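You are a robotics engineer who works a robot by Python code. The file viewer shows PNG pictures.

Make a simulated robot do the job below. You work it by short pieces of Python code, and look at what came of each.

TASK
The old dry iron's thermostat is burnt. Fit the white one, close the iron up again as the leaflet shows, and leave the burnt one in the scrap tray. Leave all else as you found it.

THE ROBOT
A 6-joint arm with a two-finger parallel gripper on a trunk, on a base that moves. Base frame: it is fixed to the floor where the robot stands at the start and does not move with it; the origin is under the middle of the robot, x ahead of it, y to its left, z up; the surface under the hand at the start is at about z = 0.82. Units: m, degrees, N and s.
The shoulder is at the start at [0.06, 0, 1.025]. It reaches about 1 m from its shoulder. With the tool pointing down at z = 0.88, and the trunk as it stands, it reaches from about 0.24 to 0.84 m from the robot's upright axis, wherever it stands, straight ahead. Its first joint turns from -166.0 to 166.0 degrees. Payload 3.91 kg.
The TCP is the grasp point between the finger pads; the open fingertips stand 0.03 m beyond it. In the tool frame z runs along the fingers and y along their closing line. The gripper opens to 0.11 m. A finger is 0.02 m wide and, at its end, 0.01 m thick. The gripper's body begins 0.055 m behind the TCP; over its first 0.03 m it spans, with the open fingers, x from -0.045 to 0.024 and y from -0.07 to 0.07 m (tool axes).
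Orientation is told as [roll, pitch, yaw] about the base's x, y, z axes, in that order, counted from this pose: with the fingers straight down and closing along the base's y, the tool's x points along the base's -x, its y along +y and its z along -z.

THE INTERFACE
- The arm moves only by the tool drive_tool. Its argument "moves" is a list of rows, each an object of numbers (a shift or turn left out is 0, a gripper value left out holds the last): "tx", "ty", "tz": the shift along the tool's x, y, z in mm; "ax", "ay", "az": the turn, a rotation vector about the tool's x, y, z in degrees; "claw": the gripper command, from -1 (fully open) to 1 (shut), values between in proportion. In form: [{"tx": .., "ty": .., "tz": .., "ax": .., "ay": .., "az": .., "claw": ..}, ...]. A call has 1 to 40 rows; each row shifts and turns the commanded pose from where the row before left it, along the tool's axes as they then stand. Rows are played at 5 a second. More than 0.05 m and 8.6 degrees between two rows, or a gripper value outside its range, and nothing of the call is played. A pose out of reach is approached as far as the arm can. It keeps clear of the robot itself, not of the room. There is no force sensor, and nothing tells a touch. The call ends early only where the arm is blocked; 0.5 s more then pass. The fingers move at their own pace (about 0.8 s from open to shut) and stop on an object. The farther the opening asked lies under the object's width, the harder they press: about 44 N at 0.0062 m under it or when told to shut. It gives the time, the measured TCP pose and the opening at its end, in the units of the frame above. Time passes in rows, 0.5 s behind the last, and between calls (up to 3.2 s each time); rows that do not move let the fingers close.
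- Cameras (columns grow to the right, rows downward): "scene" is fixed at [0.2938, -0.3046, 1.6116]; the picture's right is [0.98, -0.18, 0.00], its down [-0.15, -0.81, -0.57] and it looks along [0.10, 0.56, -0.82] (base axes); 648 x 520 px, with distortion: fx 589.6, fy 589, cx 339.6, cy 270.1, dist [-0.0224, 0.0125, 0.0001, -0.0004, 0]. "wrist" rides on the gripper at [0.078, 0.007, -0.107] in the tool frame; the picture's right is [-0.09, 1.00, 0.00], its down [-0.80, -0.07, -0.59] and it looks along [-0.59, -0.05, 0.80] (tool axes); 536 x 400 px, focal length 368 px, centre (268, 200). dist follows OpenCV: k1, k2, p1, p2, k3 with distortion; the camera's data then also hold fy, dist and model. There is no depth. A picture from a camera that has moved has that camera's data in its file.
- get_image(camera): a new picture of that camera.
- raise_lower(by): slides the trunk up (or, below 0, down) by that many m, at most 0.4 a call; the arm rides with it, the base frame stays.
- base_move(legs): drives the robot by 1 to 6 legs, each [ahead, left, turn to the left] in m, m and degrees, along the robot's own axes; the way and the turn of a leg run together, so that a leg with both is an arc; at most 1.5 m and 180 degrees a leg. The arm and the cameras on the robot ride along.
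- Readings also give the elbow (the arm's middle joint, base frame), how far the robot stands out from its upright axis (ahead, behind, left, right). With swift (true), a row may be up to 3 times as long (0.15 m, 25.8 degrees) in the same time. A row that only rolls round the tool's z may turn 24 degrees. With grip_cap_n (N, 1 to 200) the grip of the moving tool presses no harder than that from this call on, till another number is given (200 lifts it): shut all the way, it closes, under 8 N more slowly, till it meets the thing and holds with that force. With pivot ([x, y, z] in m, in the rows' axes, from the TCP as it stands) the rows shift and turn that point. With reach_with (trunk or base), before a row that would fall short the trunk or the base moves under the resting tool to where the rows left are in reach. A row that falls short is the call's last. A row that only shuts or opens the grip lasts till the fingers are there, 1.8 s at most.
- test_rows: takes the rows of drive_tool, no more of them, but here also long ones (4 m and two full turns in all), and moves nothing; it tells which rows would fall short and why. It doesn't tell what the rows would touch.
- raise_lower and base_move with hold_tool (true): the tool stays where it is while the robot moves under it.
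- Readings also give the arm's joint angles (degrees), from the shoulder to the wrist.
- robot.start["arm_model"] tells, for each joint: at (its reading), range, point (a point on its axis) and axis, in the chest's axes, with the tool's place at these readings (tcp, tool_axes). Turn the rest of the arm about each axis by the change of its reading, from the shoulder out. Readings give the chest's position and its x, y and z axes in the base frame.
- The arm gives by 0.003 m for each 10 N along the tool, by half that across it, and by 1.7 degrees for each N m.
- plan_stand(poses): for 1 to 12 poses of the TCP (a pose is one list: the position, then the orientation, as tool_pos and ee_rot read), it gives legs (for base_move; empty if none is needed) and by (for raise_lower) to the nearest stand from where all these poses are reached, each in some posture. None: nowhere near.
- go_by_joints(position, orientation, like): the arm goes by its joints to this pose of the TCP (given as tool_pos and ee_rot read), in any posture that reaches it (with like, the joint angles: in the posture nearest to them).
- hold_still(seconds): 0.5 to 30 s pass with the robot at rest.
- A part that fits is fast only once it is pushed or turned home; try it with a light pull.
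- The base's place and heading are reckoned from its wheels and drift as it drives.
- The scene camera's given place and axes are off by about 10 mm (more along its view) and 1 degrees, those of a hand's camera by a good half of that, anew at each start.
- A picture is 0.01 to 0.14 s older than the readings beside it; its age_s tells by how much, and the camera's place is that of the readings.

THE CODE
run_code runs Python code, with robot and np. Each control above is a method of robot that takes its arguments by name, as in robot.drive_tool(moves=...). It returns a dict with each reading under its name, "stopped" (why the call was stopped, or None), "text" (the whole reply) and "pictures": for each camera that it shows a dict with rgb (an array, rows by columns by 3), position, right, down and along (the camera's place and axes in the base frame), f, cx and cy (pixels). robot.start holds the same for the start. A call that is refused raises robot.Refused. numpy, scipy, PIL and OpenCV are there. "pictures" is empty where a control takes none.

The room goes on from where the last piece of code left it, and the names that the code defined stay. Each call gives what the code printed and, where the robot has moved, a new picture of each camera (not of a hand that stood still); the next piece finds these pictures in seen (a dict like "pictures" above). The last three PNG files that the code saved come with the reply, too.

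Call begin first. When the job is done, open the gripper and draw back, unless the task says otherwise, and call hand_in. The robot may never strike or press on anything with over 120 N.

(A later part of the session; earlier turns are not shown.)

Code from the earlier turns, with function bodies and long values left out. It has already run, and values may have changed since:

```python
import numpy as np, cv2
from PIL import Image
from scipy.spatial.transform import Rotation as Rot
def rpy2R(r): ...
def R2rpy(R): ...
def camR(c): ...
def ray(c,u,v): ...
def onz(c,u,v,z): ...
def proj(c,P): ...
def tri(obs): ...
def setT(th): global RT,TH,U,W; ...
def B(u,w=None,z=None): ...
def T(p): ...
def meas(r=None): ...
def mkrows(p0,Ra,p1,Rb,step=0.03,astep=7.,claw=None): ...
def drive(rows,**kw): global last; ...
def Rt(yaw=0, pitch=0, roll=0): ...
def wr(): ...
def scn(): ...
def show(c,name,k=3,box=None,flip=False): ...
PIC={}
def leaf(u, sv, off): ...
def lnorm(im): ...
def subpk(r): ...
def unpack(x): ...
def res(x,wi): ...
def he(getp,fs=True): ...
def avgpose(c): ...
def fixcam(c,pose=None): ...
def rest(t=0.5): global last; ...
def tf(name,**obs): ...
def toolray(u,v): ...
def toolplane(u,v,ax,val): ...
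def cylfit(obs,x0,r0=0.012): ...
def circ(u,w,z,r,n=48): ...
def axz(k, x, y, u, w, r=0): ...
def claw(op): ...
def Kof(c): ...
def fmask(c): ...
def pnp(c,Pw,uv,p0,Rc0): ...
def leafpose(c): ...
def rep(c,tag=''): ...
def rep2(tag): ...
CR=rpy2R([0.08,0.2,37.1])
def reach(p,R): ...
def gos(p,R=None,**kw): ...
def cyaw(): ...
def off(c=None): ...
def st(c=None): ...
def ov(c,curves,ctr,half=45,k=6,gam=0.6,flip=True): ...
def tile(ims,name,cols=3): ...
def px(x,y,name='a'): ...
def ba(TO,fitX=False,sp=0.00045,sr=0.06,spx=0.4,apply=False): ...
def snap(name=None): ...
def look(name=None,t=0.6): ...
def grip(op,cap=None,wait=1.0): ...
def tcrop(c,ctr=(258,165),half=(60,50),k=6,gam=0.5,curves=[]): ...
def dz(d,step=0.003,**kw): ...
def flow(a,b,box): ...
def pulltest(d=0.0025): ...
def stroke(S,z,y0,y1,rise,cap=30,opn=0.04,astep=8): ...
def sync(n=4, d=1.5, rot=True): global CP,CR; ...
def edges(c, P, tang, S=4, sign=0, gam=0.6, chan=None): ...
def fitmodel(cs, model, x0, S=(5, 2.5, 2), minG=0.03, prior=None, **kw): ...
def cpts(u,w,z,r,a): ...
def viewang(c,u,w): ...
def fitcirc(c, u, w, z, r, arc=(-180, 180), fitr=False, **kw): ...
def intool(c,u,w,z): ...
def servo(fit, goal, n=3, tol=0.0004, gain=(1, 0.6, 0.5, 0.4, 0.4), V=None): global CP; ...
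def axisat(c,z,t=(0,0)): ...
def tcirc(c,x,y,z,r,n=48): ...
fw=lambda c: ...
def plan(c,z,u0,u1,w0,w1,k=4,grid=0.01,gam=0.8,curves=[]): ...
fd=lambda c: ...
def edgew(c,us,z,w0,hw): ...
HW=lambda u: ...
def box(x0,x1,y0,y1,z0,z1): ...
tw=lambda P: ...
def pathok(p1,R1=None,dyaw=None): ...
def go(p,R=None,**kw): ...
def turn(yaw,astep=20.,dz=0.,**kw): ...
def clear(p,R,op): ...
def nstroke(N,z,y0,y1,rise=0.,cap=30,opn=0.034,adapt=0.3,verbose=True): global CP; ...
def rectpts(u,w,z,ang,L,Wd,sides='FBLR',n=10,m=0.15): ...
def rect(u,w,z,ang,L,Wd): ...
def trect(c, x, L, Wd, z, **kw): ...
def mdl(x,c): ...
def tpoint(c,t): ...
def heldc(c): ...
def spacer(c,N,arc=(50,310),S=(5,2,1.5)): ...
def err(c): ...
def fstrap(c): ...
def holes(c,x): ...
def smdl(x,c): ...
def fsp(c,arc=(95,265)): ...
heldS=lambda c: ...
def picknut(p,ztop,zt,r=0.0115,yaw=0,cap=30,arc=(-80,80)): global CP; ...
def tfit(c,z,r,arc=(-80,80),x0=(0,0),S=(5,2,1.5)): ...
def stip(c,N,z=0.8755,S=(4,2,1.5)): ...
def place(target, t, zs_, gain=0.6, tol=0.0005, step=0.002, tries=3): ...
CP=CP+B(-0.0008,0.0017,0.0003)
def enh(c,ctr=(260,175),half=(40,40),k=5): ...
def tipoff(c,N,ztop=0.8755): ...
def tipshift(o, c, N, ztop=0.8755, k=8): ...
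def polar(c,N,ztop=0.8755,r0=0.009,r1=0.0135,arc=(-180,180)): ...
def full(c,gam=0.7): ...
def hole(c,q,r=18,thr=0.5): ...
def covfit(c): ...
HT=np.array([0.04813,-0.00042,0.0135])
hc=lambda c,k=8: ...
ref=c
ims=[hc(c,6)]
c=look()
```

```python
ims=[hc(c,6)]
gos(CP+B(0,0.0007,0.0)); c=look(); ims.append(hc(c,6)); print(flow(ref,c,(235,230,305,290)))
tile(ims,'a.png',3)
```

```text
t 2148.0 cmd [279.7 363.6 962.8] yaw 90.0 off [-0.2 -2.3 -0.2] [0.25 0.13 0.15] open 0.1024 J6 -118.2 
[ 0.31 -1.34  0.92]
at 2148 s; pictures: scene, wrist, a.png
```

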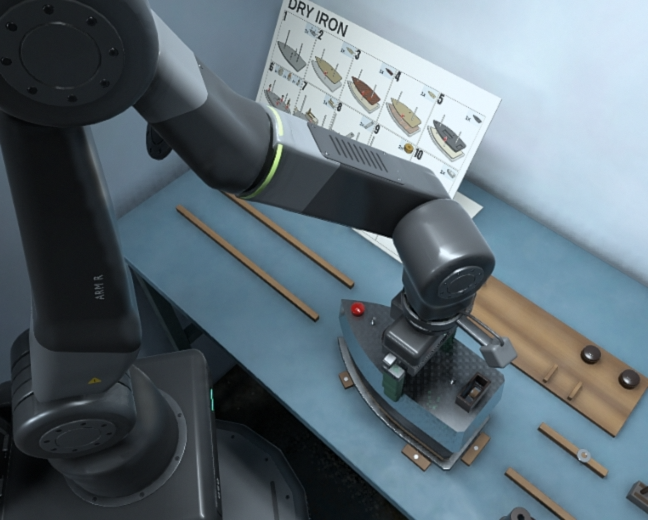

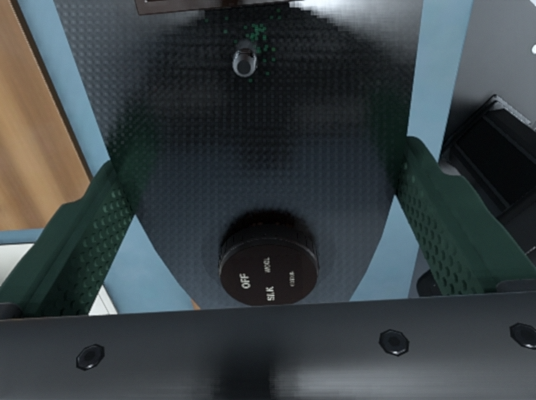

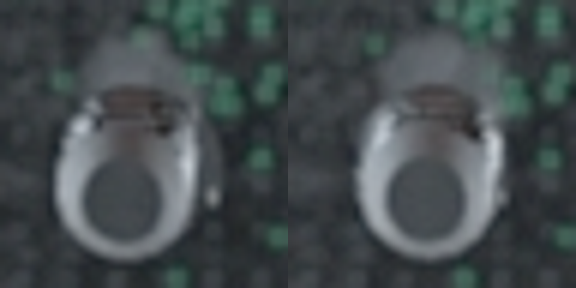

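```python
def tip(ang,piv,extra=(0,0,0)):
    R2=CR@Rot.from_rotvec([0,ang,0],degrees=True).as_matrix(); piv=np.array(piv)
    return go(CP+CR@piv-R2@piv+np.array(extra),R2)
ims=[]; f0=flow(ref,c,(235,230,305,290))
for i in range(4):
    tip(-0.55,(-0.078,0,0.0165)); c=look(); fl=flow(ref,c,(235,230,305,290)); print('  ',fl); ims.append(hc(c,6))
    if abs(fl[1]-f0[1])>0.2 or off(c)[0][2]>1.8: print('contact?'); break
tile(ims,'a.png',4)
```

```text
t 2149.2 cmd [279.9 363.6 962.1] yaw 90.0 off [-0.  -1.9  0.1] [0.18 0.26 0.13] open 0.1024 J6 -119.1 
   [ 0.3  -1.33  0.92]
t 2150.7 cmd [280.  363.6 961.3] yaw 90.0 off [ 0.3 -0.8 -0.7] [0.11 0.15 0.23] open 0.1024 J6 -119.5 
   [ 0.32 -1.35  0.92]
t 2151.7 cmd [280.2 363.6 960.5] yaw 90.0 off [ 0.4 -1.  -0.4] [0.06 0.27 0.16] open 0.1024 J6 -120.3 
   [ 0.31 -1.36  0.92]
t 2152.9 cmd [280.3 363.6 959.8] yaw 90.0 off [-0.2 -1.4  0.3] [ 0.4  -0.02  0.08] open 0.1024 J6 -120.9 
   [ 0.31 -1.36  0.92]
at 2153 s; pictures: scene, wrist, a.png
```

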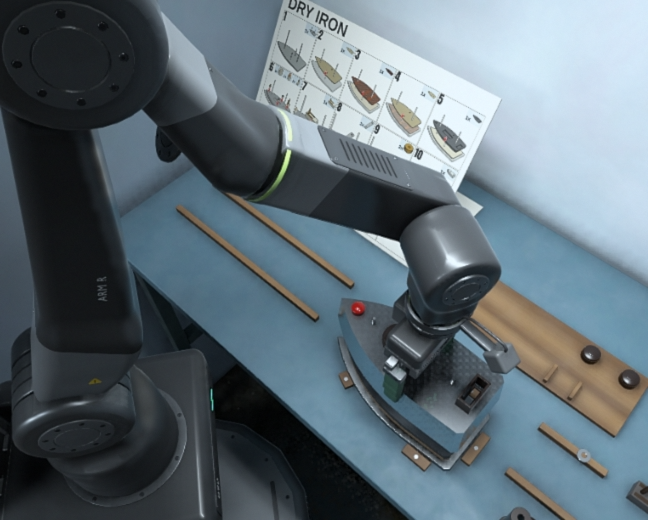

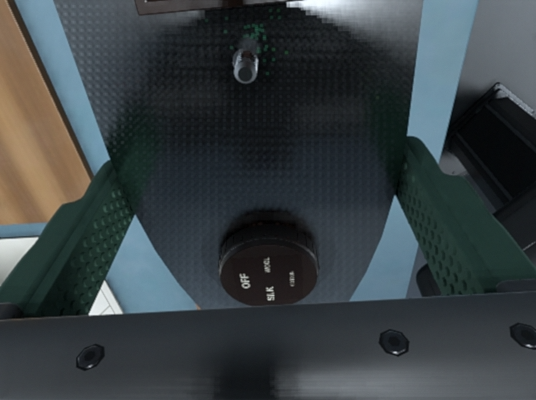

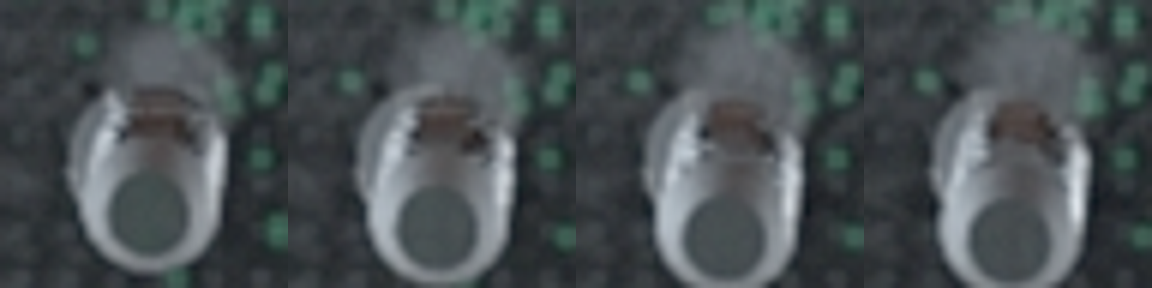

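```python
CV2=np.array([0.2799,0.3617]); f0=flow(ref,c,(235,230,305,290))
def slide(zs,target,box,ref,f0,gain=0.4,lim=1.8,step=0.002):
    global c
    for z in zs:
        e=target-T(c['p'])[:2]
        gos(CP+B(*(gain*e),0)+[0,0,z-CP[2]],step=step); c=look(); fl=flow(ref,c,box); print('    ',np.round(T(c['p'])*1000,1),fl)
        if fl is None or np.abs(fl[:2]-f0[:2]).max()>0.3 or off(c)[0][2]>lim: print('contact?'); return False
    return True
slide(np.arange(0.956,0.915,-0.004),CV2,(235,230,305,290),ref,f0)
```

```text
t 2154.3 cmd [280.2 363.4 956. ] yaw 90.0 off [-0.  -0.9 -0.6] [0.25 0.27 0.13] open 0.1024 J6 -121.0 
     [280.2 362.5 955.4] [ 0.33 -1.36  0.92]
t 2155.7 cmd [280.1 363.1 952. ] yaw 90.0 off [ 0.4 -1.9  0.1] [ 0.24 -0.04  0.18] open 0.1024 J6 -120.7 
     [280.5 361.1 952.1] [ 0.35 -1.4   0.92]
t 2157.2 cmd [279.8 363.3 948. ] yaw 90.0 off [ 0.3 -1.3  1.4] [0.2  0.02 0.13] open 0.1024 J6 -120.8 
     [280.2 362.  949.4] [ 0.36 -1.41  0.91]
t 2158.6 cmd [279.7 363.2 944. ] yaw 90.0 off [-0.2 -0.4  0.3] [0.14 0.11 0.07] open 0.1024 J6 -120.9 
     [279.6 362.8 944.3] [ 0.3  -1.43  0.92]
t 2160.1 cmd [279.9 362.7 940. ] yaw 90.0 off [-0.2 -0.2  2. ] [0.13 0.14 0.09] open 0.1024 J6 -120.9 
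     [279.7 362.5 942. ] [ 0.31 -1.49  0.91]
contact?
at 2160 s; pictures: scene, wrist
```

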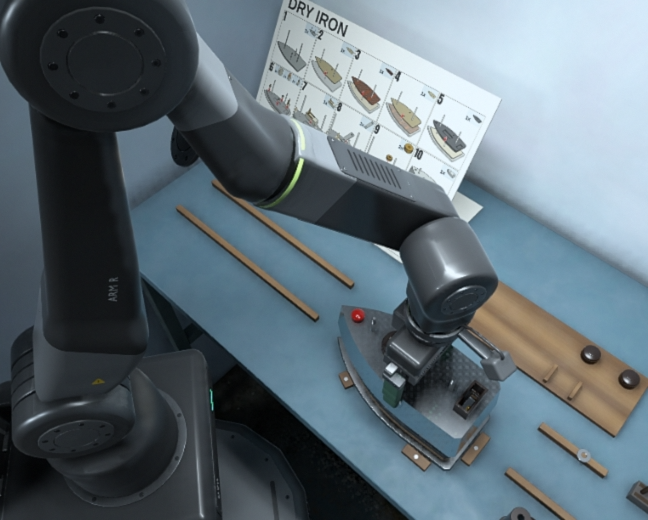

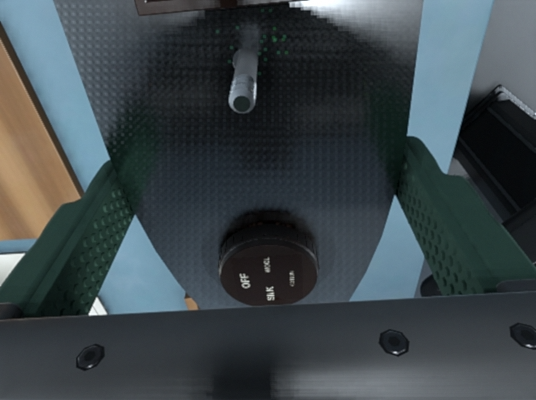

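```python
gos(CP+B(0,-0.0006,0.001)); c=look(); print(flow(ref,c,(235,230,305,290))); i1=hc(c,8)
f0=flow(ref,c,(235,230,305,290))
slide([0.938,0.935],CV2,(235,230,305,290),ref,f0,lim=2.5); tile([i1,hc(c,8)],'a.png',2)
```

```text
t 2161.1 cmd [279.9 362.1 941. ] yaw 90.0 off [-0.2  0.3  1.1] [0.22 0.12 0.09] open 0.1024 J6 -120.9 
[ 0.23 -1.5   0.91]
t 2162.4 cmd [280.  361.8 938. ] yaw 90.0 off [-0.3  0.1  1.1] [0.24 0.14 0.16] open 0.1024 J6 -121.1 
     [279.7 361.9 939.1] [ 0.22 -1.52  0.91]
t 2163.8 cmd [280.1 361.7 935. ] yaw 90.0 off [ 0.2 -0.6  0.5] [ 0.19 -0.1   0.15] open 0.1024 J6 -121.0 
     [280.3 361.2 935.5] [ 0.21 -1.52  0.91]
at 2164 s; pictures: scene, wrist, a.png
```

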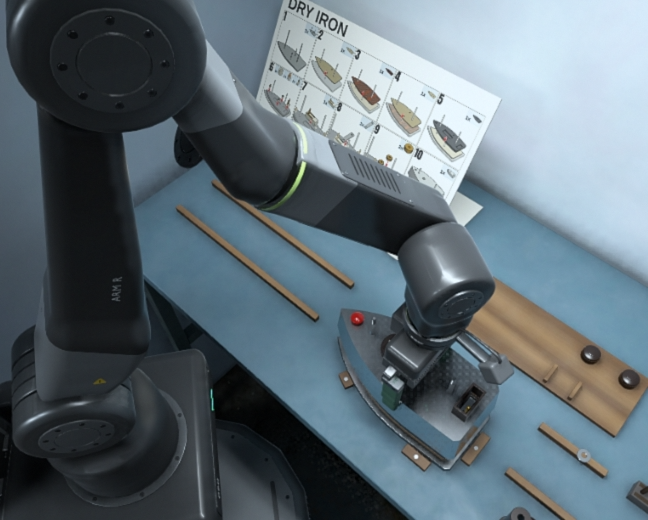

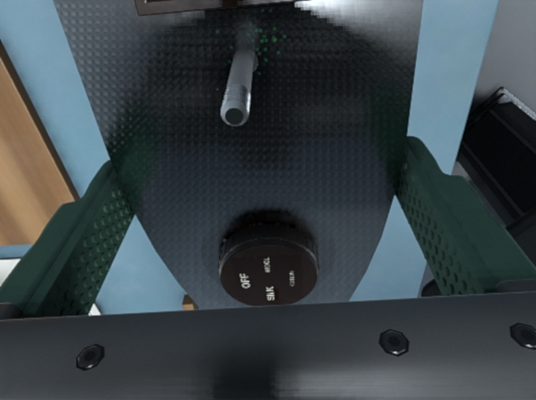

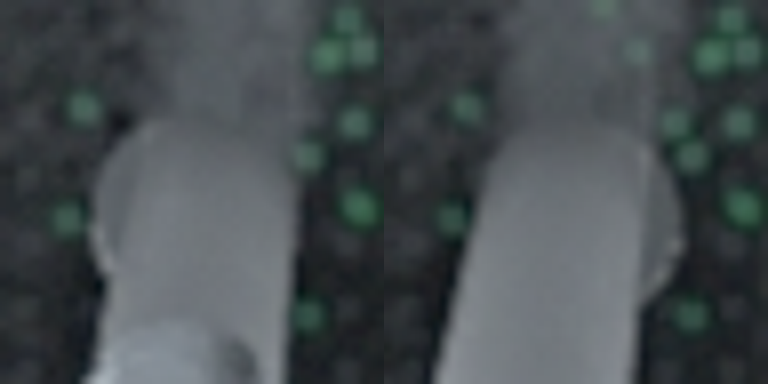

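```python
CV2=np.array([0.2799,0.3616]); f0=flow(ref,c,(235,230,305,290))
slide(np.arange(0.932,0.9015,-0.003),CV2,(235,230,305,290),ref,f0,lim=2.2,gain=0.3)
```

```text
t 2165.2 cmd [279.9 361.9 932. ] yaw 90.0 off [-0.1  0.5  0.2] [ 0.15 -0.02  0.23] open 0.1024 J6 -121.0 
     [279.9 362.4 932.2] [ 0.3  -1.45  0.89]
t 2166.5 cmd [279.9 361.6 929. ] yaw 90.0 off [-0.1 -0.3  0.6] [ 0.23 -0.01  0.15] open 0.1024 J6 -121.1 
     [279.9 361.4 929.6] [ 0.29 -1.46  0.89]
t 2167.7 cmd [280.  361.7 926. ] yaw 90.0 off [-0.   1.2  0.5] [0.24 0.12 0.23] open 0.1024 J6 -121.1 
     [280.  362.9 926.5] [ 0.31 -1.45  0.87]
t 2169.0 cmd [279.9 361.3 923. ] yaw 90.0 off [ 0.  -0.5 -0.1] [ 0.22 -0.01  0.11] open 0.1024 J6 -121.2 
     [279.9 360.8 922.9] [ 0.3  -1.46  0.88]
t 2170.5 cmd [279.9 361.6 920. ] yaw 90.0 off [-0.7  0.3  1.1] [0.18 0.03 0.12] open 0.1024 J6 -121.1 
     [279.3 361.8 921.1] [ 0.31 -1.45  0.88]
t 2171.7 cmd [280.1 361.5 917. ] yaw 90.0 off [0.  0.2 1.7] [0.29 0.05 0.11] open 0.1024 J6 -121.2 
     [280.1 361.7 918.7] [ 0.3  -1.45  0.89]
t 2173.0 cmd [280.  361.5 914. ] yaw 90.0 off [-0.3 -0.  -0.1] [0.22 0.13 0.19] open 0.1024 J6 -121.4 
     [279.7 361.5 913.9] [ 0.3  -1.47  0.89]
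t 2174.3 cmd [280.1 361.5 911. ] yaw 90.0 off [-0.2  0.2 -0.2] [0.23 0.01 0.17] open 0.1024 J6 -121.3 
     [279.9 361.8 910.8] [ 0.22 -1.52  0.9 ]
t 2175.8 cmd [280.1 361.5 908. ] yaw 90.0 off [-0.1 -0.5  0.2] [0.14 0.1  0.16] open 0.1024 J6 -121.5 
     [280.  361.  908.2] [ 0.21 -1.52  0.9 ]
t 2177.2 cmd [280.1 361.7 905. ] yaw 90.0 off [-0.4  0.5 -0. ] [0.22 0.11 0.14] open 0.1024 J6 -121.4 
     [279.7 362.2 905. ] [ 0.22 -1.55  0.9 ]
t 2178.4 cmd [280.1 361.5 902. ] yaw 90.0 off [ 0.2  0.9 -0.3] [0.23 0.08 0.09] open 0.1024 J6 -121.6 
     [280.4 362.4 901.7] [ 0.24 -1.52  0.89]
at 2178 s; pictures: scene, wrist
```

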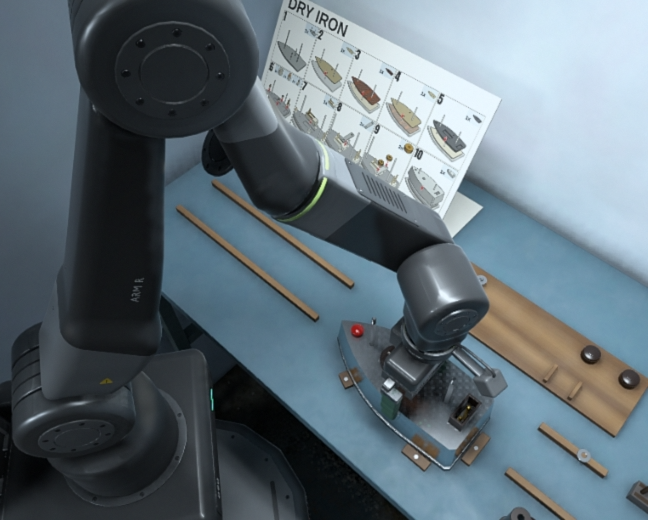

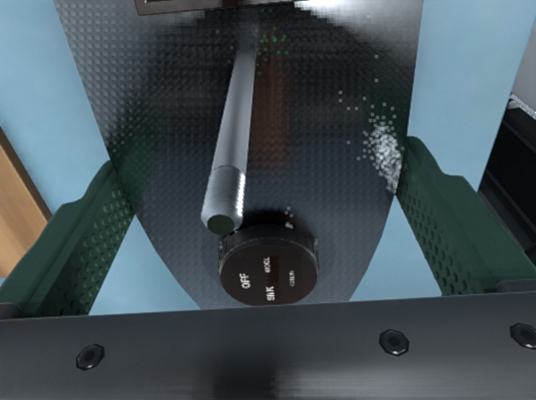

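```python
slide([0.8995,0.8975,0.896],CV2,(235,230,305,290),ref,f0,lim=1.5,gain=0.3,step=0.0015)
```

```text
t 2179.6 cmd [280.  361.2 899.5] yaw 90.0 off [-0.4  0.9  0.3] [ 0.23 -0.04  0.12] open 0.1024 J6 -121.3 
     [279.6 362.2 899.8] [ 0.32 -1.49  0.87]
t 2180.9 cmd [280.1 361.1 897.5] yaw 90.0 off [-0.3  1.5  0.8] [0.1 0.  0.1] open 0.1024 J6 -121.4 
     [279.8 362.6 898.3] [ 0.39 -1.28  0.73]
t 2182.0 cmd [280.1 360.8 896. ] yaw 90.0 off [-0.4  0.4  2.1] [-0.17  0.1   0.15] open 0.1024 J6 -121.2 
     [279.7 361.2 898.1] [ 0.32 -1.64  0.85]
contact?
at 2182 s; pictures: scene, wrist
```

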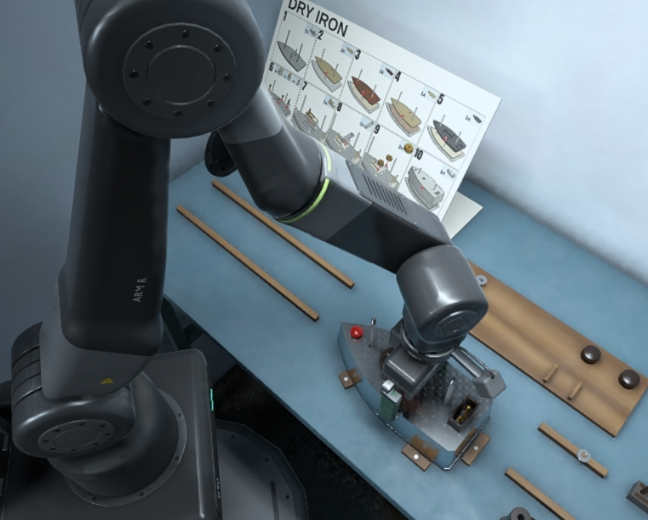

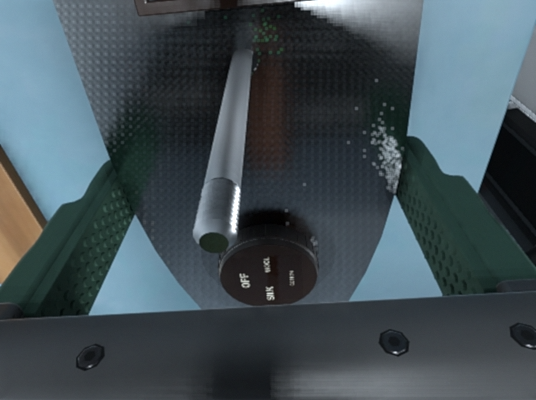

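```python
gos(CP+B(0,0.0005,0.0012)); rest(0.5); grip(0.11,200,1.0); c=look()
gos(CP+[0,0,0.03],step=0.004); gos(B(0.2797,0.3617,0.95),Rt(90),step=0.006); gos(B(0.2797,0.3617,1.03),step=0.015)
turn(0); gos(B(*T(PIC['cv0']['p'])),step=0.01); c0=look('cv0_after')
tile([ov(PIC['cv0'],[],(268,100),(268,100),2,0.7),ov(c0,[],(268,100),(268,100),2,0.7)],'a.png',1)
```

```text
t 2185.4 cmd [280.1 361.3 897.2] yaw 90.0 off [-0.3  0.4  0.7] [-0.06  0.16  0.05] open 0.1101 J6 -121.3 
t 2193.5 cmd [ 271.7  340.1 1029.9] yaw -0.0 off [-1.1  0.2  0.8] [ 0.13  0.15 -0.  ] open 0.1101 J6 -28.8
at 2194 s; pictures: scene, wrist, a.png
```

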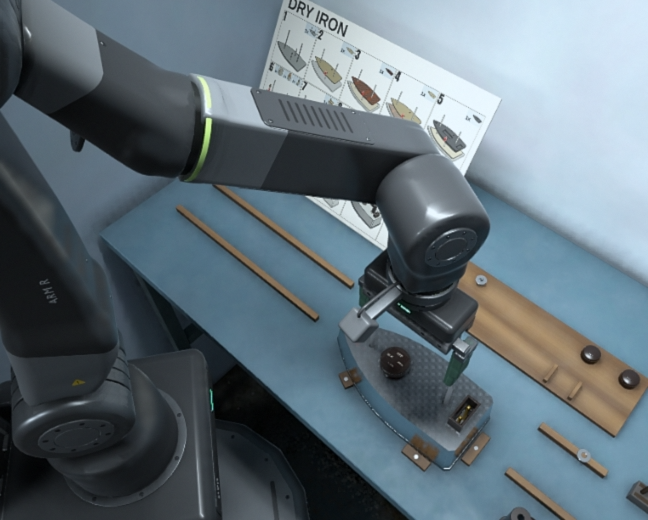

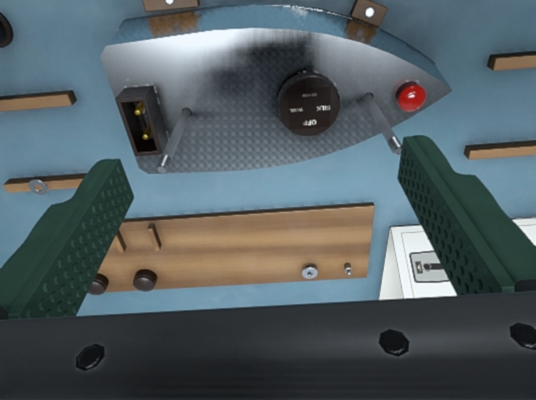

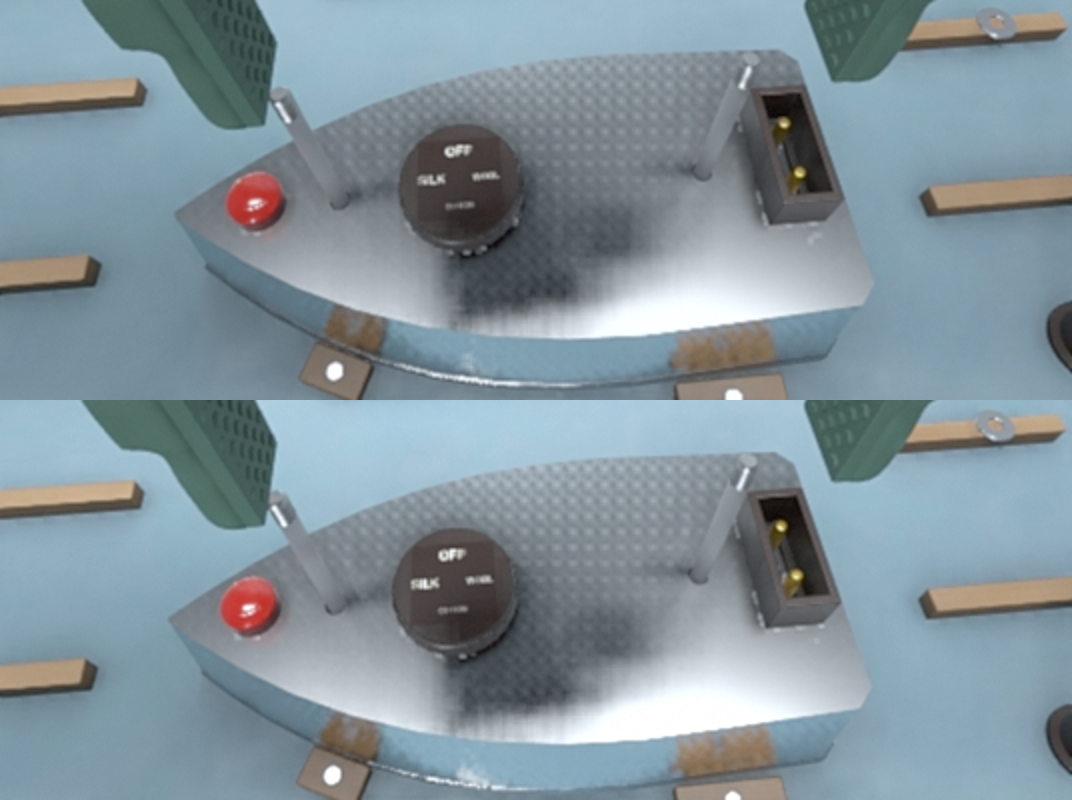

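```python
grip(0.05,30,0.6); gos(B(0.40,0.33,1.03),step=0.025); turn(90); gos(B(0.539,0.3052,1.02),step=0.025); gos(B(0.539,0.3052,0.955),step=0.012); gos(B(0.539,0.3052,0.945),step=0.003); sync(3); gos(B(0.539,0.3052,0.9435),Rt(90)); c=look()
tile([full(PIC['h_parked']),full(c),full(PIC['h_rel']),full(PIC['h_down']),full(PIC['h_up']),full(PIC['h_grip'])],'a.png',2)
```

```text
sync [-0.7  1.2 -0.5] sd [0.5 0.3 0.6] [ 0.25  0.29 -0.09]
t 2208.9 cmd [539.  305.2 943.5] yaw 90.0 off [ 0.1 -0.3 -0. ] [ 0.21  0.3  -0.04] open 0.0498 J6 -146.5
at 2209 s; pictures: scene, wrist, a.png
```

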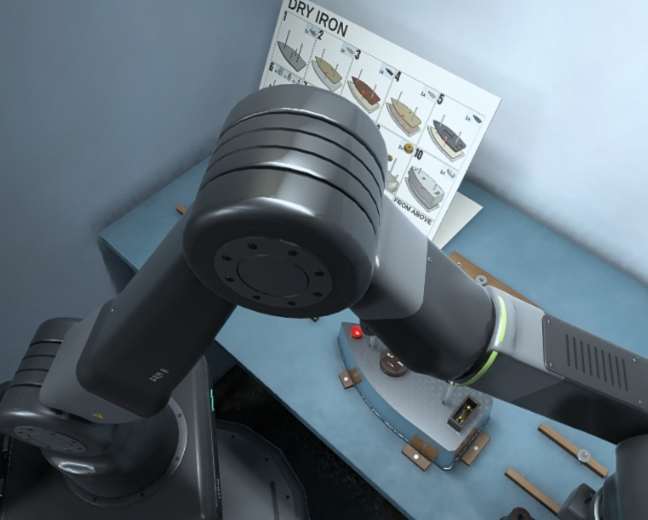

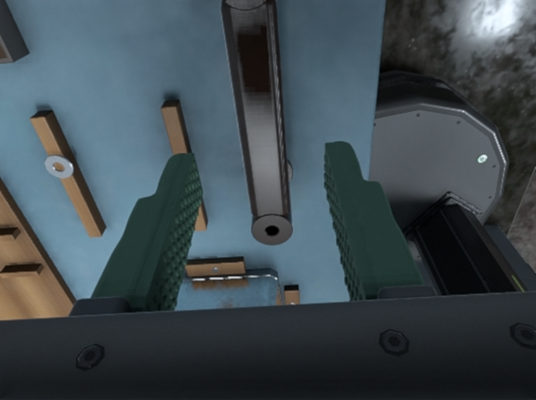

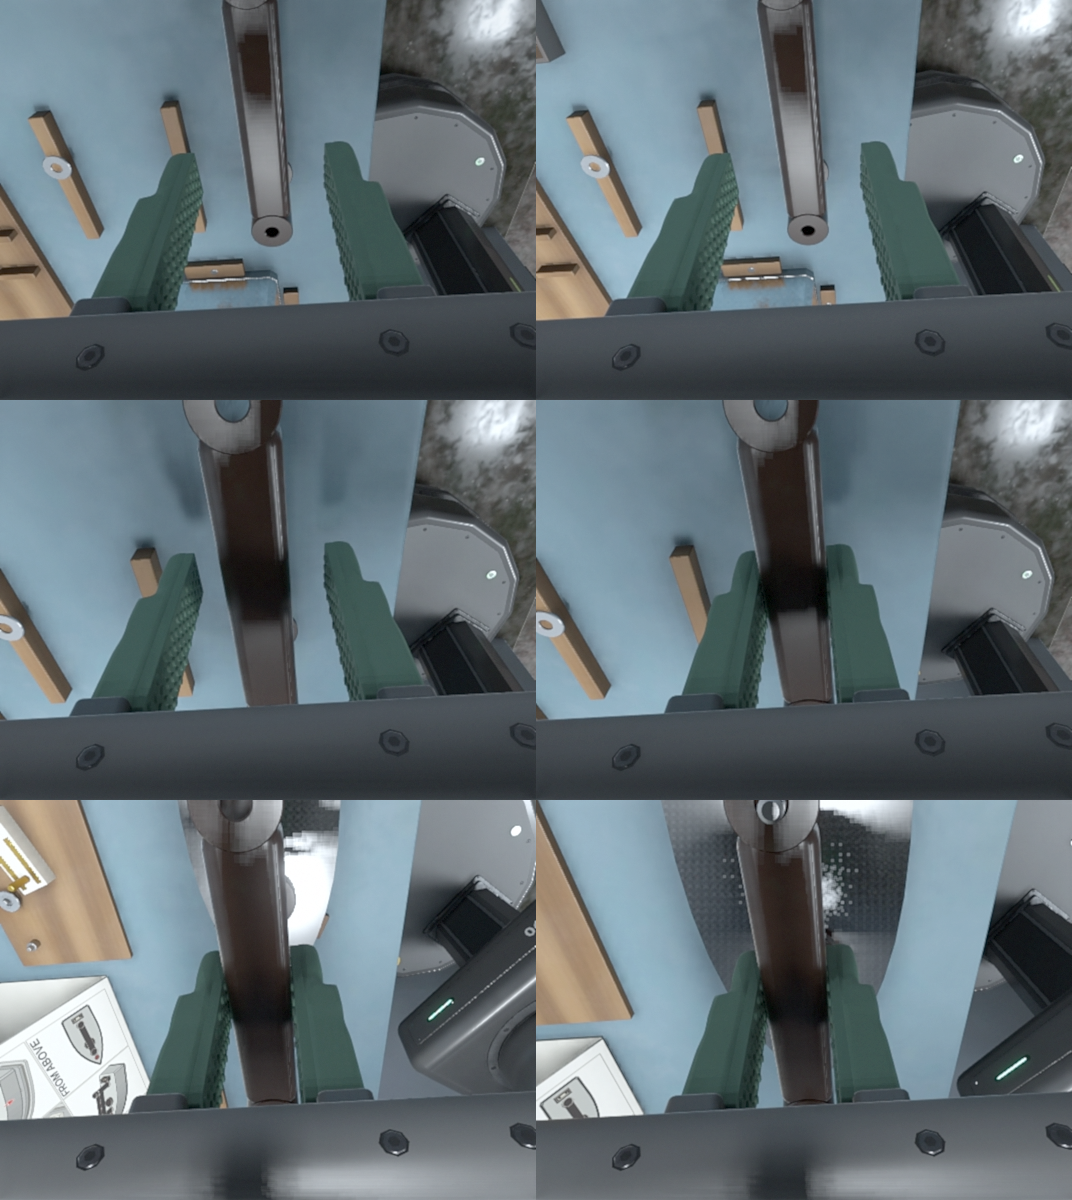

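```python
gos(B(0.5395,0.305,0.90),step=0.006); c=look()
c=place(np.array([0.5399,0.3048]),[0,0,0],[0.893,0.8866],tol=0.0007)
def postfit(c,zt=0.002,x0=(0.063,0)):
    # rear post's top ring (r 12) and bore in the tool frame; only the side toward the hand is in view
    a_=np.radians(180+np.arange(-75,76,5.))
    def m(x,c): return c['p']+np.c_[x[0]+x[2]*np.cos(a_),x[1]+x[2]*np.sin(a_),np.full(len(a_),zt)]@c['R'].T,np.c_[-np.sin(a_),np.cos(a_),0*a_]@c['R'].T
    return m
pc=lambda c,k=4:ov(c,[],(235,35),(60,35),k,0.7,flip=False)
tile([pc(PIC['h_down']),pc(c),pc(PIC['h_grip']),pc(PIC['h_up'])],'a.png',2)
```

```text
t 2211.5 cmd [539.5 305.  900. ] yaw 90.0 off [ 0.9 -1.  -0.2] [ 0.22  0.29 -0.02] open 0.0498 J6 -146.6 
t 2212.1 cmd [539.5 305.  900. ] yaw 90.0 off [ 0.9 -1.  -0.1] [ 0.23  0.28 -0.02] open 0.0498 J6 -146.6 
t 2213.9 cmd [539.2 305.5 893. ] yaw 90.0 off [-0.2 -0.2  1.4] [ 0.26  0.34 -0.05] open 0.0498 J6 -146.5 
   e [ 0.87 -0.44]
t 2215.6 cmd [539.7 305.2 886.6] yaw 90.0 off [ 0.8 -0.2  1.1] [ 0.25  0.31 -0.11] open 0.0498 J6 -146.6 
   e [-0.62 -0.26]
at 2216 s; pictures: scene, wrist, a.png
```

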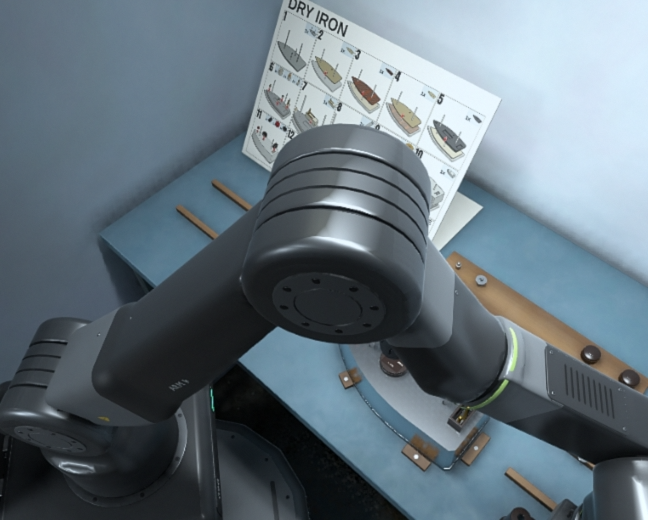

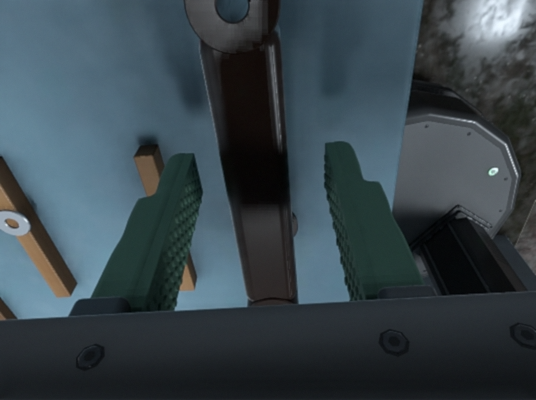

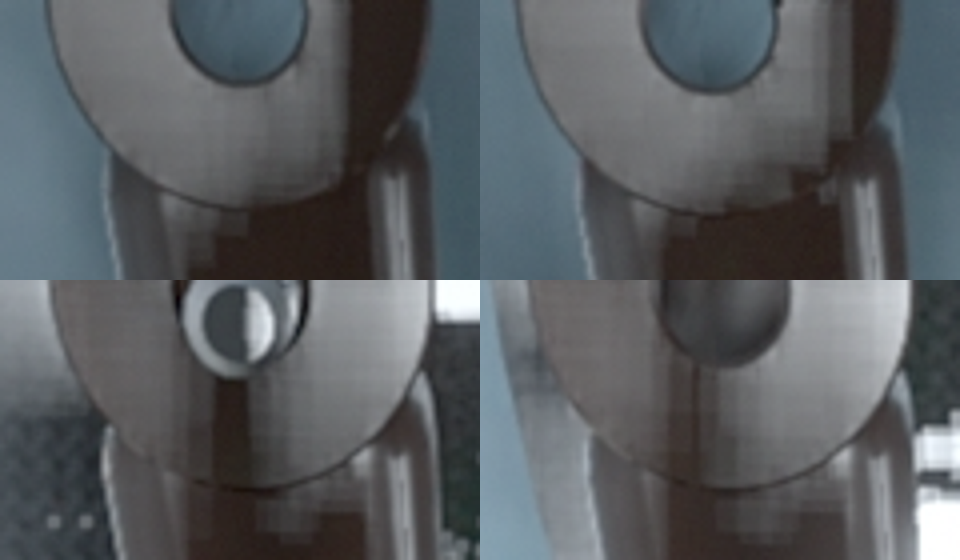

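```python
gos(CP+B(0,0.0005,-0.0008)); c=look(); print(grip(0,40,1.3)); a=look('h_g2'); dz(0.005,step=0.002); b=look(); dz(0.03,step=0.005); b2=look('h_up2')
HB=(195,14,275,56)
print(flow(PIC['h_down'],a,HB),flow(a,b,HB),flow(a,b2,HB),flow(PIC['h_up'],b2,HB))
fc=lambda c,k=4:ov(c,[],(272,290),(60,35),k,0.6,flip=False)
tile([pc(PIC['h_up']),pc(b2),fc(PIC['h_up']),fc(b2)],'a.png',2)
```

```text
t 2216.6 cmd [539.7 305.7 885.8] yaw 90.0 off [ 0.3 -1.2  1. ] [ 0.19  0.28 -0.1 ] open 0.0498 J6 -146.5 
0.0225
t 2219.5 cmd [539.7 305.7 885.8] yaw 90.0 off [0.7 0.3 0.1] [-0.15  0.07 -0.12] open 0.0225 J6 -146.0 
t 2220.9 cmd [539.7 305.7 890.8] yaw 90.0 off [-0.2 -0.2 -0.3] [-0.2   0.1  -0.14] open 0.0225 J6 -146.0 
t 2223.1 cmd [539.7 305.7 920.8] yaw 90.0 off [ 0.5 -1.2  1.2] [-0.2   0.13 -0.13] open 0.0225 J6 -146.1 
[-1.18  1.53  0.97] [ 0.03 -0.05  1.  ] [0.26 0.06 0.94] None
at 2223 s; pictures: scene, wrist, a.png
```

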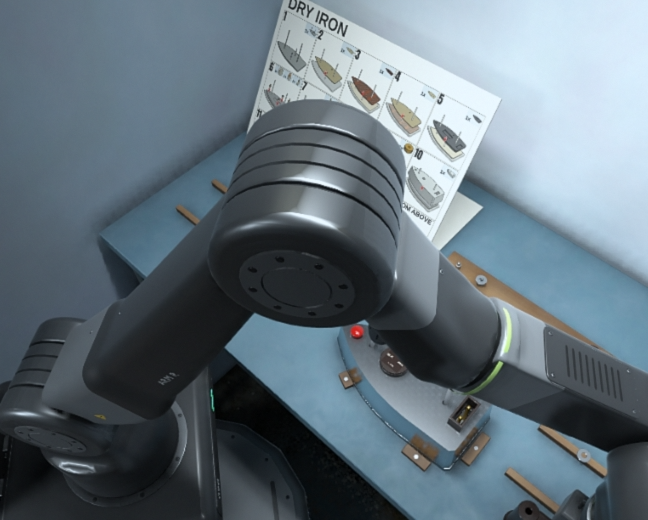

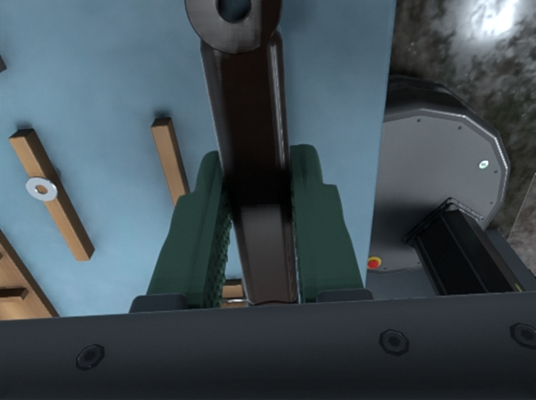

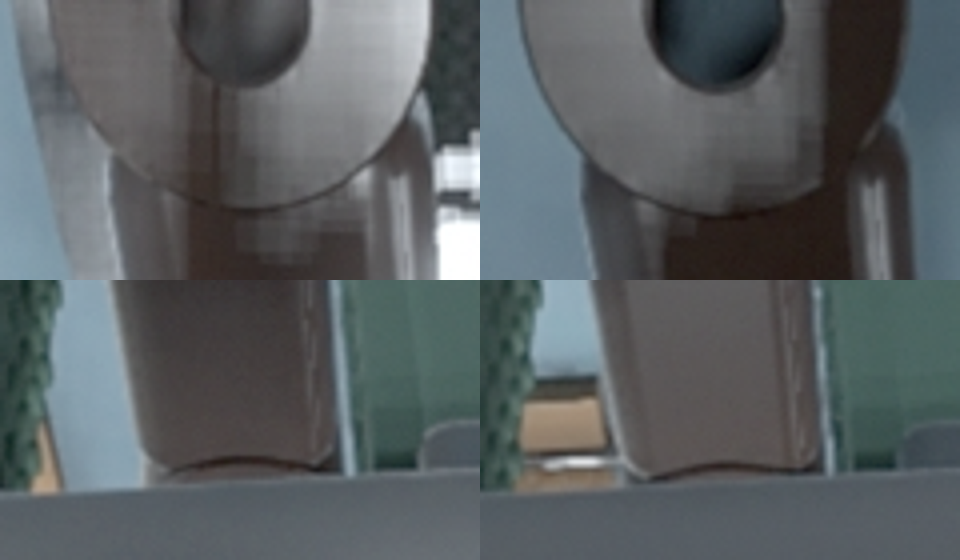

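```python
def ontool(c,u,v,z):
    o,d=ray(c,u,v); o=(o-c['p'])@c['R']; d=d@c['R']; return o+d*(z-o[2])/d[2]
def ringfit(c,z,r,x0,arc,S=(4,2,1.5)):
    a_=np.radians(np.arange(*arc,5.))
    def m(x,c): return c['p']+np.c_[x[0]+r*np.cos(a_),x[1]+r*np.sin(a_),np.full(len(a_),z)]@c['R'].T,np.c_[-np.sin(a_),np.cos(a_),0*a_]@c['R'].T
    return fitmodel([c],m,x0,S=S)
for k in ('h_grip','h_up','h_down','h_g2','h_up2'):
    o=PIC[k]; print(k,np.round(ringfit(o,0.0022,0.0045,(0.063,0),(90,271))[0]*1000,2),ringfit(o,0.0022,0.0125,(0.063,0),(110,251)), np.round(off(o)[1],2) if 0 else '', np.round(T(Rot.from_matrix(o['R']@Rt(90).T).as_rotvec(degrees=True)),2))
big=lambda c:ov(c,[],(272,295),(36,18),12,0.6,flip=False)
tile([big(PIC['h_up']),big(PIC['h_down']),big(PIC['h_up2'])],'a.png',1)
```

```text
h_grip [64.24 -0.3 ] (array([ 0.0624, -0.0002]), (18, 0.57))  [-0.17 -0.08  0.04]
h_up [64.56 -0.19] (array([ 0.0624, -0.0003]), (17, 0.78))  [-0.11 -0.05  0.1 ]
h_down [64.62 -0.15] (array([0.0634, 0.0002]), (16, 0.24))  [-0.07 -0.17  0.18]
h_g2 [64.28 -0.51] (array([0.0632, 0.0004]), (14, 0.64))  [-0.15  0.07 -0.12]
h_up2 [64.31 -0.54] (array([0.0632, 0.0005]), (14, 0.35))  [-0.2   0.13 -0.13]
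at 2223 s; pictures: a.png
```

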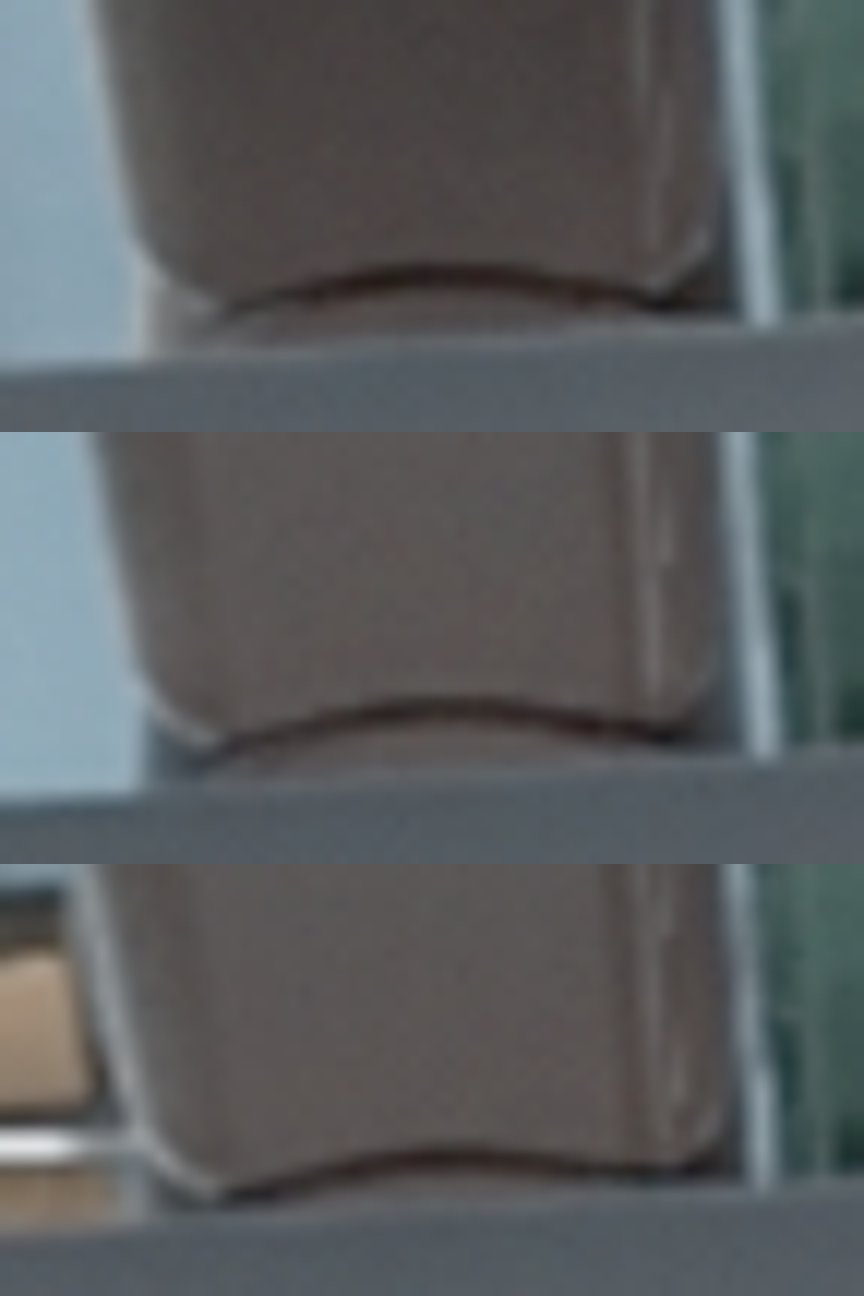

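```python
HV=np.array([0.2642,0.3619])
gos(np.r_[CP[:2],1.05],step=0.012); gos(B(*HV,1.05),step=0.02); c=look(); sync(3); gos(B(*HV,1.045),Rt(89.8),step=0.003)
c=place(HV,[0,0,0.03],[1.036,1.030],tol=0.0005)
print(flow(b2,c,HB),np.round(T(Rot.from_matrix(c['R']@Rt(90).T).as_rotvec(degrees=True)),2))
s=scn(); tile([Image.fromarray(s['rgb']).crop((340,260,500,400)).resize((960,840),Image.BICUBIC)],'a.png',1)
```

```text
t 2230.4 cmd [ 264.2  361.9 1050. ] yaw 90.0 off [-1.8 -2.3 -0.1] [-0.22  0.01 -0.09] open 0.0225 J6 -116.1 
  sync [-1.4 -2.6  0.3] sd [0.7 0.3 0.3] [-0.23  0.02 -0.11]
t 2235.9 cmd [ 264.2  361.9 1045. ] yaw 89.8 off [ 1.5  0.8 -1.7] [ 0.13 -0.31  0.05] open 0.0225 J6 -116.1 
t 2237.9 cmd [ 263.2  361.4 1036. ] yaw 89.8 off [ 1.7  1.  -1.8] [ 0.05 -0.26  0.11] open 0.0225 J6 -116.0 
   e [-0.85 -0.52]
t 2239.5 cmd [ 262.7  361.1 1030. ] yaw 89.8 off [ 1.9 -0.3 -1.1] [ 0.09 -0.33  0.09] open 0.0225 J6 -116.0 
   e [-0.55  1.13]
t 2241.2 cmd [ 262.4  361.7 1030. ] yaw 89.8 off [ 1.9  0.8 -1. ] [ 0.08 -0.24  0.07] open 0.0225 J6 -115.9 
   e [-0.18 -0.67]
t 2242.8 cmd [ 262.2  361.3 1030. ] yaw 89.8 off [ 2.7  0.4 -1.6] [ 0.12 -0.31  0.11] open 0.0225 J6 -116.0 
   e [-0.9   0.07]
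t 2244.4 cmd [ 261.7  361.4 1030. ] yaw 89.8 off [ 2.5 -0.2 -1.7] [ 0.08 -0.31  0.08] open 0.0225 J6 -115.9 
   e [-0.16  0.69]
None [ 0.08 -0.31 -0.12]
at 2244 s; pictures: scene, wrist, a.png
```

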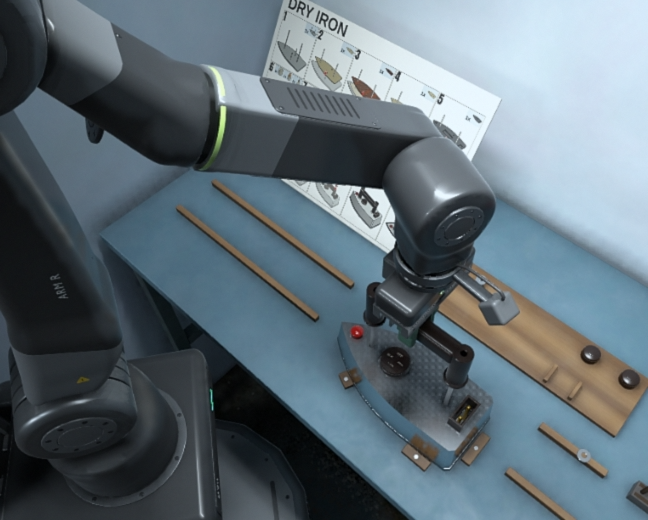

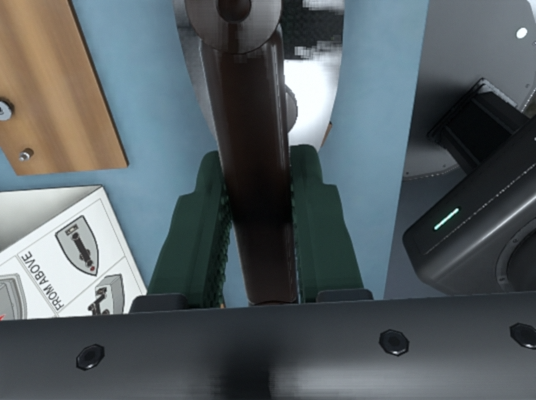

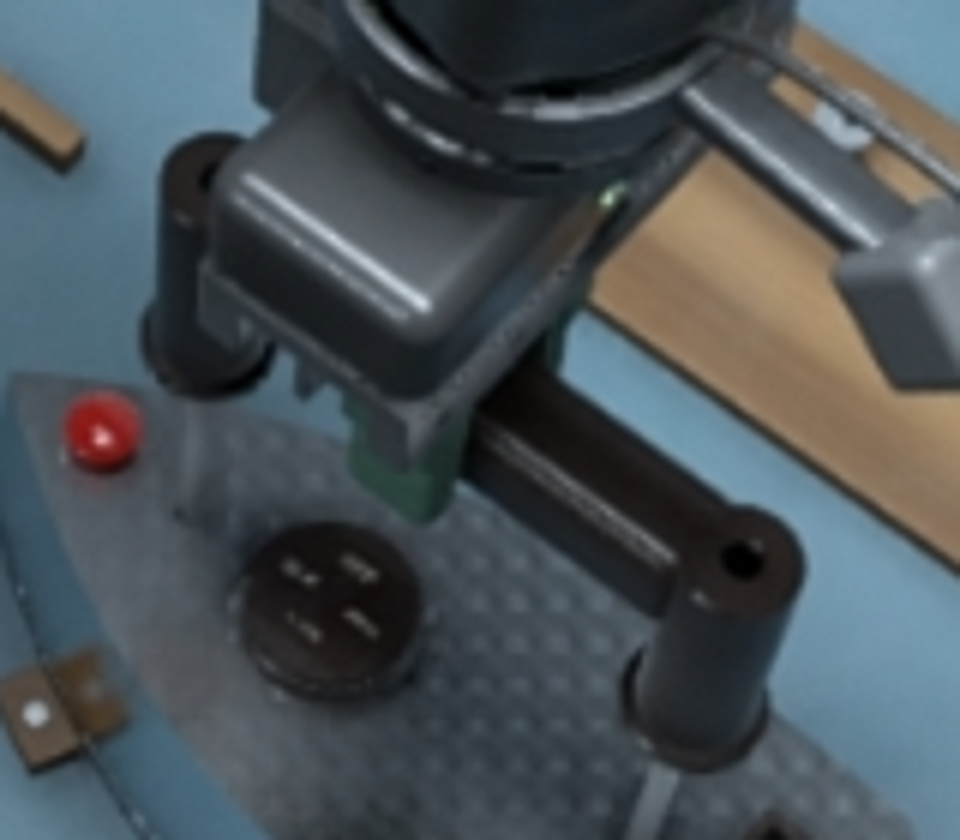

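```python
Rc=Rot.from_rotvec(B(-0.2,0.38,0),degrees=True).as_matrix()@CR
gos(CP+B(0,0.0004,0),Rc); c=look(); href=c; print(np.round(T(c['p'])*1000,1),np.round(T(Rot.from_matrix(c['R']@Rt(90).T).as_rotvec(degrees=True)),2))
z0=c['p'][2]-CP[2]
slide(np.arange(1.0275,1.0195,-0.0025),HV,HB,href,np.zeros(3),gain=0.4,lim=0.8,step=0.0015)
```

```text
t 2245.6 cmd [ 261.7  361.8 1030. ] yaw 89.8 off [ 1.7 -1.1 -1.3] [0.29 0.06 0.08] open 0.0225 J6 -116.5 
[ 263.4  360.7 1028.7] [ 0.09  0.44 -0.12]
t 2246.8 cmd [ 262.   362.3 1027.5] yaw 89.8 off [ 2.9  0.7 -1.2] [ 0.31 -0.    0.13] open 0.0225 J6 -116.6 
     [ 264.9  363.  1026.3] [-0.1  -0.02  0.99]
t 2248.3 cmd [ 261.8  361.8 1025. ] yaw 89.8 off [ 2.8 -0.1 -0.8] [0.34 0.08 0.06] open 0.0225 J6 -116.6 
     [ 264.6  361.7 1024.2] [-0.03 -0.01  1.  ]
t 2249.6 cmd [ 261.6  361.9 1022.5] yaw 89.8 off [ 2.7  0.5 -0.2] [ 0.33 -0.    0.07] open 0.0225 J6 -116.6 
     [ 264.3  362.4 1022.3] [-0.02  0.    1.  ]
t 2250.8 cmd [ 261.6  361.7 1020. ] yaw 89.8 off [ 2.2 -0.5  0.2] [0.33 0.04 0.05] open 0.0225 J6 -116.5 
     [ 263.8  361.2 1020.2] [-0.02 -0.02  0.99]
at 2251 s; pictures: scene, wrist
```

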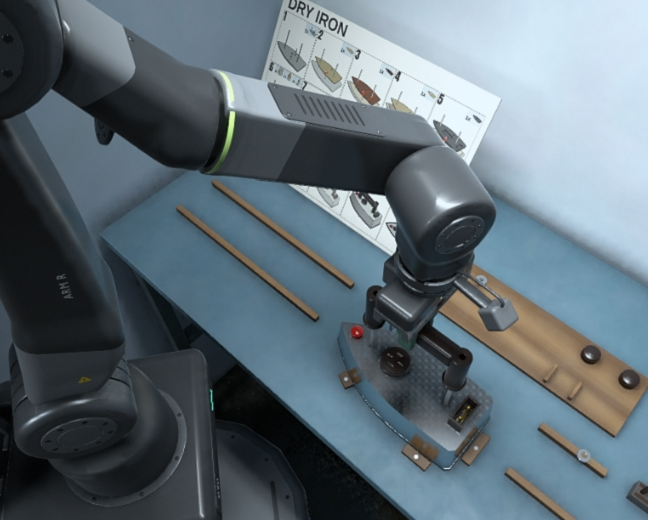

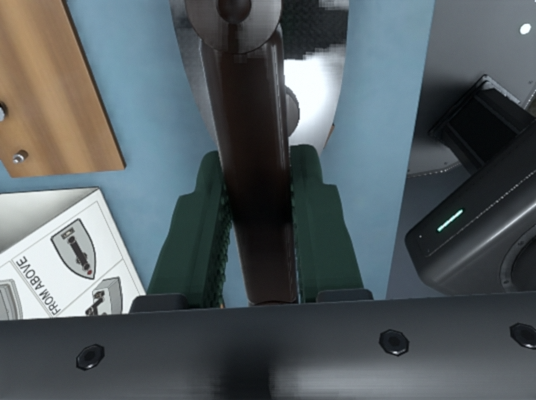

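```python
HV=np.array([0.2644,0.3617])
slide(np.arange(1.018,1.0055,-0.002),HV,HB,href,np.zeros(3),gain=0.3,lim=1.5,step=0.001)
```

```text
t 2252.4 cmd [ 261.7  361.8 1018. ] yaw 89.8 off [ 2.7  0.9 -1. ] [0.31 0.07 0.07] open 0.0225 J6 -116.6 
     [ 264.5  362.7 1017. ] [0.04 0.03 0.99]
t 2253.7 cmd [ 261.7  361.5 1016. ] yaw 89.8 off [1.2 0.4 0.5] [0.28 0.05 0.03] open 0.0225 J6 -116.5 
     [ 262.9  361.9 1016.5] [0.05 0.02 0.99]
t 2255.2 cmd [ 262.2  361.5 1014. ] yaw 89.8 off [ 2.8  0.2 -0.9] [0.32 0.01 0.06] open 0.0225 J6 -116.6 
     [ 265.   361.7 1013.1] [0.1  0.01 0.99]
t 2256.8 cmd [ 262.   361.5 1012. ] yaw 89.8 off [ 1.8  0.2 -2.3] [0.33 0.03 0.05] open 0.0225 J6 -116.5 
     [ 263.8  361.7 1009.7] [0.14 0.05 0.99]
t 2258.2 cmd [ 262.2  361.5 1010. ] yaw 89.8 off [ 2.8  1.2 -2. ] [0.29 0.01 0.16] open 0.0225 J6 -116.7 
     [ 265.   362.7 1008. ] [0.12 0.05 0.99]
t 2259.8 cmd [ 262.   361.2 1008. ] yaw 89.8 off [ 2.5  0.5 -2.1] [0.27 0.03 0.11] open 0.0225 J6 -116.7 
     [ 264.4  361.7 1005.9] [0.2  0.08 0.98]
t 2261.1 cmd [ 262.   361.2 1006. ] yaw 89.8 off [ 3.2  1.1 -0.5] [0.28 0.02 0.08] open 0.0225 J6 -116.7 
     [ 265.2  362.3 1005.5] [0.16 0.04 0.98]
at 2261 s; pictures: scene, wrist
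```

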